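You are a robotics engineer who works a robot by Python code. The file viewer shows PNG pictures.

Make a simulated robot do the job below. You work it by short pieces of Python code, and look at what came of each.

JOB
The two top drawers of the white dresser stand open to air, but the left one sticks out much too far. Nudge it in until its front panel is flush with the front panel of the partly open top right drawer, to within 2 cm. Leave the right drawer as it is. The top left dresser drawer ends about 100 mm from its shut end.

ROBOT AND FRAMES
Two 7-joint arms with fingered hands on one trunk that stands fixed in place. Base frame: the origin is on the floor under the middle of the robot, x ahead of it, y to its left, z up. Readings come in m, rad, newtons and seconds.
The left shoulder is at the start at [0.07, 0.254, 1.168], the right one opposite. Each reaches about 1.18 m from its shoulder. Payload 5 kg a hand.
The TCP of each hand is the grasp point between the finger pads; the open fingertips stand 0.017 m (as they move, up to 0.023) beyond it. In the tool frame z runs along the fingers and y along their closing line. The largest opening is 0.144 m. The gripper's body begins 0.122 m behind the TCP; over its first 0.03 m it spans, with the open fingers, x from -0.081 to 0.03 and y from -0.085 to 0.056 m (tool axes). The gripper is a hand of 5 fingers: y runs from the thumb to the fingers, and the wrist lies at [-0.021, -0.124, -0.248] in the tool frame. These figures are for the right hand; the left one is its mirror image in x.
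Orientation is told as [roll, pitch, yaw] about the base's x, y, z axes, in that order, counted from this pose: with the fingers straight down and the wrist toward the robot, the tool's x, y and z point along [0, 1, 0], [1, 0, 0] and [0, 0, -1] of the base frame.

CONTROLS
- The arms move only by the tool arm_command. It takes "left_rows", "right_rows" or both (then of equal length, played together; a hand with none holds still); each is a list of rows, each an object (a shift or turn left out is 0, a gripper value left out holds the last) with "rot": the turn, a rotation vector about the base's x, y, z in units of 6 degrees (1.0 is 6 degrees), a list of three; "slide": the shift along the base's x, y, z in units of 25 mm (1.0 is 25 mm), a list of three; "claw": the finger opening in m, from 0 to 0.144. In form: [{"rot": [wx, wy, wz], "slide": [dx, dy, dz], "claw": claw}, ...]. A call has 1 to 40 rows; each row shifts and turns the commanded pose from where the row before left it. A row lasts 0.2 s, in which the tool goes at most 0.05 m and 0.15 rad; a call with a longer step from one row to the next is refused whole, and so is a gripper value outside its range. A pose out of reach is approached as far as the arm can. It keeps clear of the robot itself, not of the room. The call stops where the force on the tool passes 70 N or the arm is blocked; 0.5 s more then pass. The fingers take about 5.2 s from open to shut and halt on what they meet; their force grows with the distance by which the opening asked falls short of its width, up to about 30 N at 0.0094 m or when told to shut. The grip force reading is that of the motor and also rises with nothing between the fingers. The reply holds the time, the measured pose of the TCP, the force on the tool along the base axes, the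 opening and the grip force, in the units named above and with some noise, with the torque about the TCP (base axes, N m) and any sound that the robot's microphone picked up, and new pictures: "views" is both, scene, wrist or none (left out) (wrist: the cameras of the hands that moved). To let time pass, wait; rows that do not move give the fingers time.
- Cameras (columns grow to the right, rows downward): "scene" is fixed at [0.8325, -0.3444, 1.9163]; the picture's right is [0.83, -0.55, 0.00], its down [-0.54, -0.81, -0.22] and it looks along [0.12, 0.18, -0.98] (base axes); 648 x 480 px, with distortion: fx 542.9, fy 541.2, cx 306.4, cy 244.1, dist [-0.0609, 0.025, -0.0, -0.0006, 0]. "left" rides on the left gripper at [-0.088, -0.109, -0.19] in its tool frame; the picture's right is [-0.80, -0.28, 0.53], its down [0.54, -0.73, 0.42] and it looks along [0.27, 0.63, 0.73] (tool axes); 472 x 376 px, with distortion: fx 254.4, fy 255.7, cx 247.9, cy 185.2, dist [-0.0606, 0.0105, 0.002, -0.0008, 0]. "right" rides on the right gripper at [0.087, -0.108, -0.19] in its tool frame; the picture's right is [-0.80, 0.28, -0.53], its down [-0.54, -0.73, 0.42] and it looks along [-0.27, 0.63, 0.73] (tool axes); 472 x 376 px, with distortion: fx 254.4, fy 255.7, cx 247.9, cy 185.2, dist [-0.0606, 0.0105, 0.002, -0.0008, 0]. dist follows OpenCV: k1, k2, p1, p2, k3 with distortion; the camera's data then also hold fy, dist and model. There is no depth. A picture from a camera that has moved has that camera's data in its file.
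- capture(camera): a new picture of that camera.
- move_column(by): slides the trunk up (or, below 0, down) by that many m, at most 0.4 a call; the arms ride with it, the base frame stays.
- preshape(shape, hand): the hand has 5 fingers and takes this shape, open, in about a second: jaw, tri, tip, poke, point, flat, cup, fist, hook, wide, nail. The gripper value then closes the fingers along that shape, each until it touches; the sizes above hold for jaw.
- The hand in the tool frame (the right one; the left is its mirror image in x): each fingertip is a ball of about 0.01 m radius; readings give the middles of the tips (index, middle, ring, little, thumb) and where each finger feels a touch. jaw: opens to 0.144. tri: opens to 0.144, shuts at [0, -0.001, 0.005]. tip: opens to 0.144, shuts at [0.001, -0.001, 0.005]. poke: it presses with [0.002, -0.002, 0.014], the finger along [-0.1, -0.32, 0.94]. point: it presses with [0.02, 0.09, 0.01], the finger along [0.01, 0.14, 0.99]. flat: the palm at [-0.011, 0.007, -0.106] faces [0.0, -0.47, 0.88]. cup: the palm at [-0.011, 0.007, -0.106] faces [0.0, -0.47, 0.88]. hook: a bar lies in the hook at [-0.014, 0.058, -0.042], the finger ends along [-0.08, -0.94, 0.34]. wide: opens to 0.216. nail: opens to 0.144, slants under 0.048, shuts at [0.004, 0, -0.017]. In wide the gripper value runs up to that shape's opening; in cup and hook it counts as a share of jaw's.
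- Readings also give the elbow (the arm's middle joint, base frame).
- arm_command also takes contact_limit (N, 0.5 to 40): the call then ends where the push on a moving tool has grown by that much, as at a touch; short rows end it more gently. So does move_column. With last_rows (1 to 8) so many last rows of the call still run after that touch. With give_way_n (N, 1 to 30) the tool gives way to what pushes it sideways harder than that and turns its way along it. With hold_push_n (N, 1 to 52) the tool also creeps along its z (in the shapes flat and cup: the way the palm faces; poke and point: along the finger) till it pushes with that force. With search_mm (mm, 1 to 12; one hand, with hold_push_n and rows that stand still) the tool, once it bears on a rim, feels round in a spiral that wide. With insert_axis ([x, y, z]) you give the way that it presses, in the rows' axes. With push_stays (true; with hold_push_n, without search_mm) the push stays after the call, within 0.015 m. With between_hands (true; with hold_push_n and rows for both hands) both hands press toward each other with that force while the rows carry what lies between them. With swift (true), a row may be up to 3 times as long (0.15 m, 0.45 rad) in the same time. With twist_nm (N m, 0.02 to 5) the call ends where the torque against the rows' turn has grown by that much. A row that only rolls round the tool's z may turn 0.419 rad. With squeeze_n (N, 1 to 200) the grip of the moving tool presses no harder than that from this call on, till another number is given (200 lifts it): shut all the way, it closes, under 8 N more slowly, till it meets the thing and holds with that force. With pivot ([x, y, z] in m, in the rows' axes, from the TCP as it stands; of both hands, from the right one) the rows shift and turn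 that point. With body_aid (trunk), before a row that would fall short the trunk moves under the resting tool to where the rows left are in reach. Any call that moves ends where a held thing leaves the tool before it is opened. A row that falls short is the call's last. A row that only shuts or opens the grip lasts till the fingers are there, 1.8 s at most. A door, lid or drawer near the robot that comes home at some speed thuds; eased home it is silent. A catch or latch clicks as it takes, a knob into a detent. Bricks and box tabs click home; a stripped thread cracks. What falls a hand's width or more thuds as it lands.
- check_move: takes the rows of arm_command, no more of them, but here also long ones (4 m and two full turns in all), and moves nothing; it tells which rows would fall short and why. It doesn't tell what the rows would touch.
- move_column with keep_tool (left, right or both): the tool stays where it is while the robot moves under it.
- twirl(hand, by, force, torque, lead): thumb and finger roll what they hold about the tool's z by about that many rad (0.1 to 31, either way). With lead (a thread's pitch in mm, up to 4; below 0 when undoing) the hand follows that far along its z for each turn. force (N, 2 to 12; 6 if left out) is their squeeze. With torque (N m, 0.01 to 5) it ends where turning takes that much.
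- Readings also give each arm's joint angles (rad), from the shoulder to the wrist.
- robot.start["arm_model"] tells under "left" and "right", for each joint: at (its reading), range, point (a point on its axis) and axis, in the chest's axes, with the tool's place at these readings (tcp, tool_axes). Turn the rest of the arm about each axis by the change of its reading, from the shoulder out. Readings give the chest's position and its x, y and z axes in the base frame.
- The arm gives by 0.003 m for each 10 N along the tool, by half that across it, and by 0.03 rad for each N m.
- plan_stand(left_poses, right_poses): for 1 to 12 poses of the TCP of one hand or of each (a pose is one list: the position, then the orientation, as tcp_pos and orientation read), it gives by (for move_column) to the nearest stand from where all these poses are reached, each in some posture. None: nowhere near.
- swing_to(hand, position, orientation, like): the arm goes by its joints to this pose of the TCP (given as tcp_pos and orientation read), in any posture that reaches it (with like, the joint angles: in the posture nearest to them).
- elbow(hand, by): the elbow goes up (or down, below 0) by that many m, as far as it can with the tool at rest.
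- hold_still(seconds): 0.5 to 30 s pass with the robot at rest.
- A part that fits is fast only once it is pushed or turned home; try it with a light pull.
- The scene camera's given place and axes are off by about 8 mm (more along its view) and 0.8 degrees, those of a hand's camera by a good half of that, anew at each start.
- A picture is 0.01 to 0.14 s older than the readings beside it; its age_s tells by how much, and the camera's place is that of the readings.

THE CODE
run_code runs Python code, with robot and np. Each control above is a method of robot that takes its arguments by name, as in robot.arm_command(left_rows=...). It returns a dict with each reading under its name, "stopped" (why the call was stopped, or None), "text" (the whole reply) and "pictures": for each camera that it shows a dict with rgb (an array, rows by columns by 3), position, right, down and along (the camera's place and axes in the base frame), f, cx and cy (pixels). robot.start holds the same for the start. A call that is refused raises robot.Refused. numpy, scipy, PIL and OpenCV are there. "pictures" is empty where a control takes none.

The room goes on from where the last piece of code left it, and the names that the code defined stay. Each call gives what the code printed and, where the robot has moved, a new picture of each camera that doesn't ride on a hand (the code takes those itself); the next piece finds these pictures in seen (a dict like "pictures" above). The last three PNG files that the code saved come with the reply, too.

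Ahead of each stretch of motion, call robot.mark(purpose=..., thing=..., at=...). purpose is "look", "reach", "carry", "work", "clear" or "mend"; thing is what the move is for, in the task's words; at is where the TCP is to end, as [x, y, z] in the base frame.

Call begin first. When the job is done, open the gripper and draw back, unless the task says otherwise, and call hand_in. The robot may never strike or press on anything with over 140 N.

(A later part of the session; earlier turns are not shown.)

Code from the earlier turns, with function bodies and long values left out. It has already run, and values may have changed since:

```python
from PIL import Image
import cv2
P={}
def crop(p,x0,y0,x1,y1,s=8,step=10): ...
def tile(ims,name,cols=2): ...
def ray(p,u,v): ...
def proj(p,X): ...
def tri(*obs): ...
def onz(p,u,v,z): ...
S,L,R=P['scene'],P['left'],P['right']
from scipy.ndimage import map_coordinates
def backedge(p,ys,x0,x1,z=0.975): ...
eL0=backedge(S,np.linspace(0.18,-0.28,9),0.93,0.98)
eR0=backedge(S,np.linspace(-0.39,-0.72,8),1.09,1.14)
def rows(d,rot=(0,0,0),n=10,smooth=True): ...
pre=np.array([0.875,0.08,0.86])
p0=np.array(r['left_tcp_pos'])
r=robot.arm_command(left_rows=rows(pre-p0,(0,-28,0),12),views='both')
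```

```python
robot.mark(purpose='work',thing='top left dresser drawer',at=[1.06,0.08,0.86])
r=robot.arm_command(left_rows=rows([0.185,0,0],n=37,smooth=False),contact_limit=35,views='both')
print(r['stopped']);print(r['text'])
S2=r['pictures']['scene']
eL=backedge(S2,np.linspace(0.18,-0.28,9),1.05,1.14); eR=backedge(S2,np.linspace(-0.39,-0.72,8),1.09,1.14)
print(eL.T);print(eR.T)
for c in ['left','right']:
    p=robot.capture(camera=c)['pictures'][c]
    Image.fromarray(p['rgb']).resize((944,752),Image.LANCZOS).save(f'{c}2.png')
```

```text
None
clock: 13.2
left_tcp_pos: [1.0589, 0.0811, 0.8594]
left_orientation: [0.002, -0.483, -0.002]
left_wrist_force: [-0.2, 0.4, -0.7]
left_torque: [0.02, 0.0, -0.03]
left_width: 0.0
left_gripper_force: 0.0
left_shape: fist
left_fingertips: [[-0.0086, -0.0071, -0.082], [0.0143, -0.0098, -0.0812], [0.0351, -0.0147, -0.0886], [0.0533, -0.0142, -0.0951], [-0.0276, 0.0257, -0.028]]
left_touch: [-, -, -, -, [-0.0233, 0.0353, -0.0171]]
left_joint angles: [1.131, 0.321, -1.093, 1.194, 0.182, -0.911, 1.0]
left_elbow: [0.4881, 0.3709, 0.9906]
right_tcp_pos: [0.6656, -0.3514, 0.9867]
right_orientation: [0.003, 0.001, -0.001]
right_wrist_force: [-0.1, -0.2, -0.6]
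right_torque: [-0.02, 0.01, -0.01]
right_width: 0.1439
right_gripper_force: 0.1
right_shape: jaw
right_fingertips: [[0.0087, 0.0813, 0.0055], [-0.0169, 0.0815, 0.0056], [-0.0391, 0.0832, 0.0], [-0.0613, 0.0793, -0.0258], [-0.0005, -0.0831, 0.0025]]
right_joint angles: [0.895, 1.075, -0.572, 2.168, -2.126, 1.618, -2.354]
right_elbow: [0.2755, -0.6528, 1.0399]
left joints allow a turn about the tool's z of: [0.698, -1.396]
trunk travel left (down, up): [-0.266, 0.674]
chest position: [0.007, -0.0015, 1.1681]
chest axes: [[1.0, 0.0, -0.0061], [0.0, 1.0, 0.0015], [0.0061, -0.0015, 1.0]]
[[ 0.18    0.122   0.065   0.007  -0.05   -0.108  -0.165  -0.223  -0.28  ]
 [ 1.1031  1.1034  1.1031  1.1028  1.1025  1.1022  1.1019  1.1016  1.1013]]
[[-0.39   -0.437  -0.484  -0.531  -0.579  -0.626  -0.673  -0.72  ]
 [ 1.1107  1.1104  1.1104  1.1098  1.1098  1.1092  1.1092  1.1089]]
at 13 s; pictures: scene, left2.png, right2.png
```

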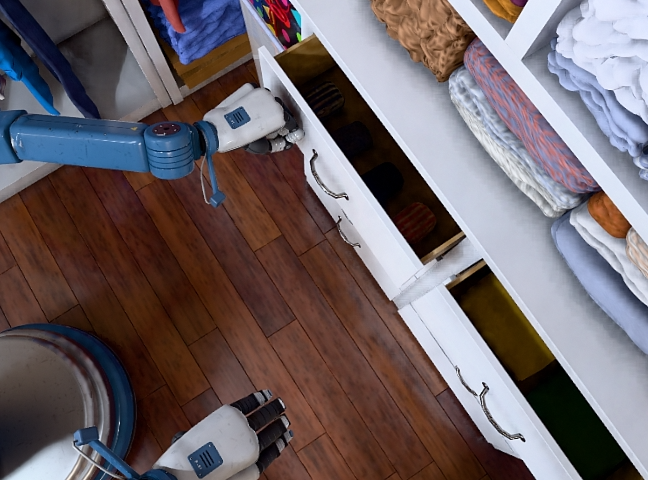

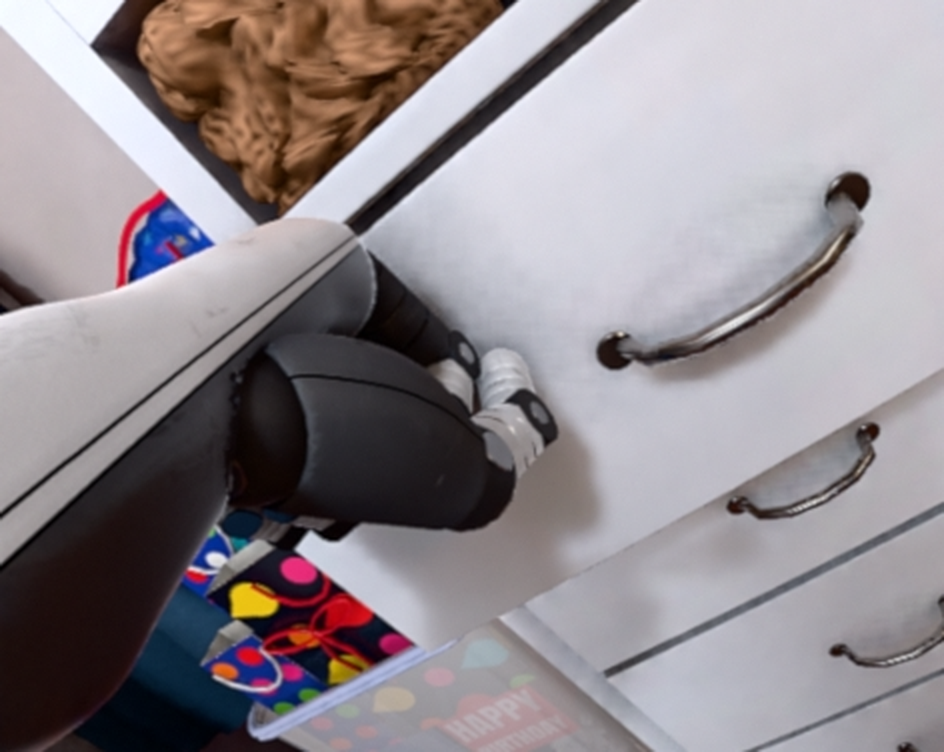

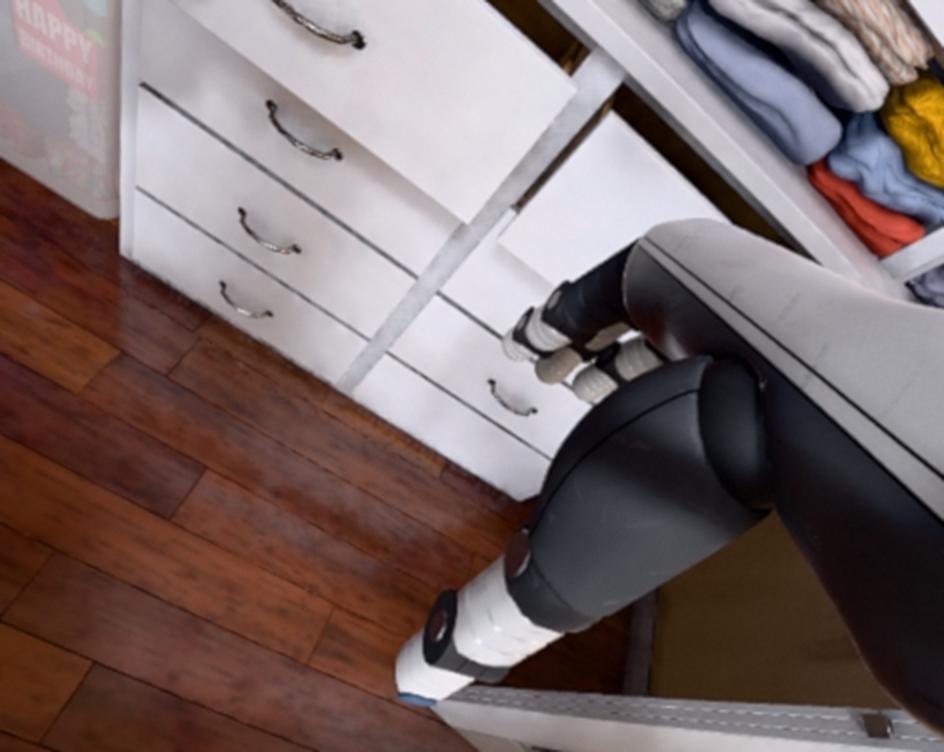

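```python
robot.mark(purpose='work',thing='top left dresser drawer',at=[1.069,0.08,0.86])
r=robot.arm_command(left_rows=rows([0.010,0,0],n=4,smooth=False),contact_limit=35,views='scene')
print(r['stopped'],r['left_tcp_pos'],r['left_wrist_force'])
S3=r['pictures']['scene']
eL=backedge(S3,np.linspace(0.18,-0.28,9),1.05,1.14); eR=backedge(S3,np.linspace(-0.39,-0.72,8),1.09,1.14)
print(np.polyval(np.polyfit(eL[:,0],eL[:,1],1),-0.33),np.polyval(np.polyfit(eR[:,0],eR[:,1],1),-0.33))
```

```text
None [1.0686, 0.0788, 0.8598] [-1.7, -0.1, -0.7]
1.1113621476660431 1.111060050036351
at 14 s; pictures: scene
```

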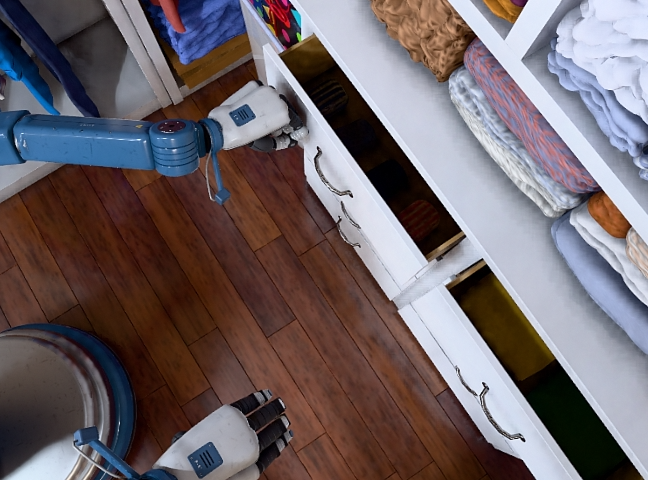

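```python
robot.mark(purpose='clear',thing='top left dresser drawer',at=[0.83,0.08,0.86])
r=robot.arm_command(left_rows=rows([-0.24,0,0],n=10))
print(r['stopped'])
r=robot.preshape(shape='jaw',hand='left')
print(r['left_tcp_pos'],r['left_width'],r['left_wrist_force'])
S4=robot.capture(camera='scene')['pictures']['scene']
eL=backedge(S4,np.linspace(0.18,-0.28,9),1.05,1.14); eR=backedge(S4,np.linspace(-0.39,-0.72,8),1.09,1.14)
print(np.polyval(np.polyfit(eL[:,0],eL[:,1],1),-0.33),np.polyval(np.polyfit(eR[:,0],eR[:,1],1),-0.33),(eR-eR0)[:,1])
F={}
for c in ['left','right']:
    F[c]=p=robot.capture(camera=c)['pictures'][c]
    Image.fromarray(p['rgb']).resize((944,752),Image.LANCZOS).save(f'{c}3.png')
print('shut lower drawer handle feet',tri((L,336,140.5),(R,120.5,106.5)),tri((L,363,122.5),(R,148,125)))
```

```text
None
[0.829, 0.0811, 0.8605] 0.1369 [-0.4, -0.2, 0.5]
1.1113530252383246 1.1111416269298209 [ 0.      0.      0.      0.      0.      0.      0.     -0.0003]
shut lower drawer handle feet (array([1.1804, 0.0098, 0.4065]), [0.0042, 0.0042]) (array([ 1.1767, -0.102 ,  0.411 ]), [0.0042, 0.0042])
at 18 s; pictures: scene, left3.png, right3.png
```

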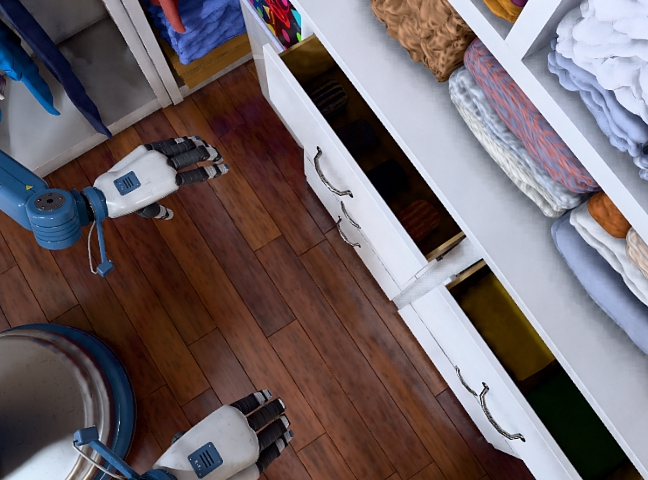

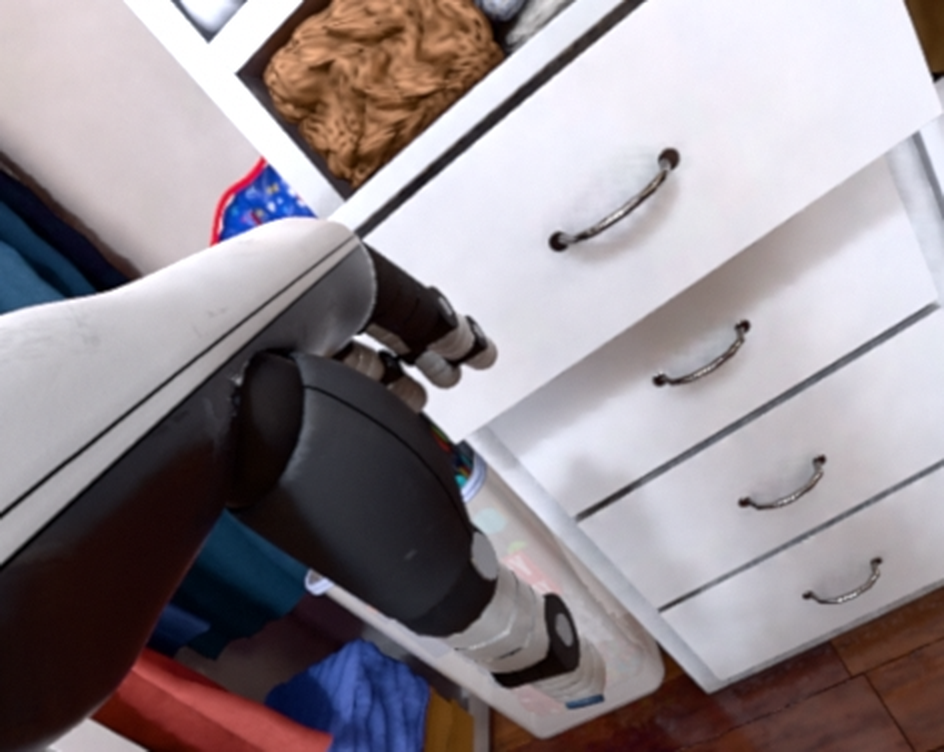

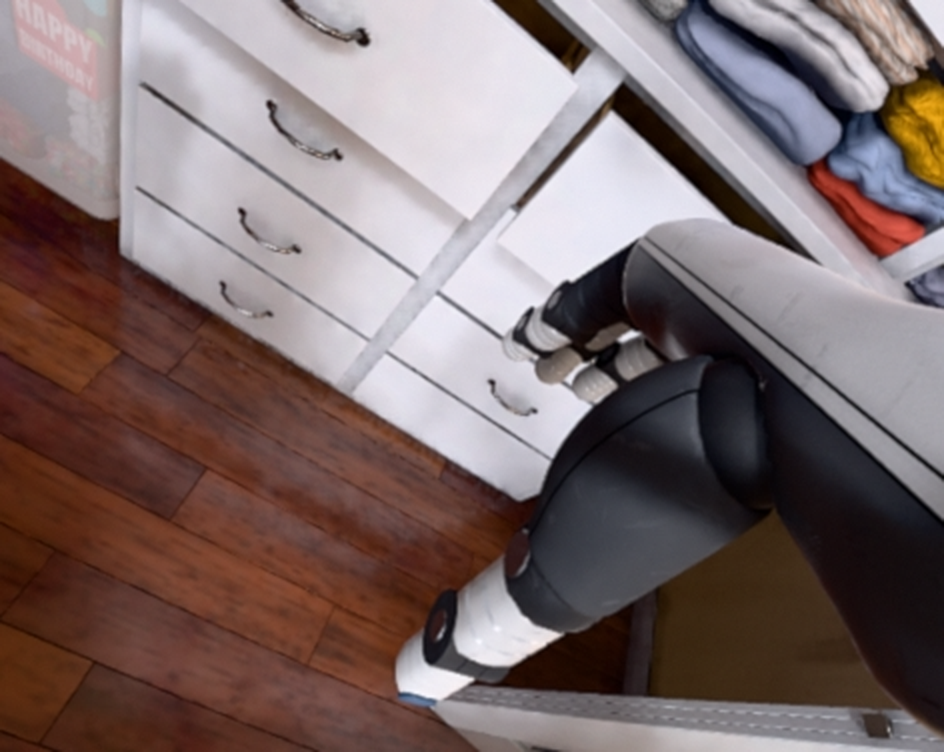

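```python
l,rr=F['left'],F['right']
print('top',tri((l,334,79),(rr,181,18.5)))
print('2nd',tri((l,371.3,163),(rr,168.5,77)),tri((l,329.3,190),(rr,135.5,52.5)))
print('3rd',tri((l,410,229.5),(rr,148,124.5)),tri((l,372,251),(rr,120.5,106)))
```

```text
top (array([ 1.0928, -0.1032,  0.872 ]), [0.0005, 0.0005])
2nd (array([ 1.1829, -0.1034,  0.644 ]), [0.003, 0.003]) (array([1.1887, 0.0092, 0.6396]), [0.0039, 0.0039])
3rd (array([ 1.1672, -0.1044,  0.4253]), [0.0035, 0.0035]) (array([1.1701, 0.0051, 0.4205]), [0.0044, 0.0044])
at 18 s; pictures: none, as the robot has not moved
```

Request:
hand_in()

```text
Handed in.
```

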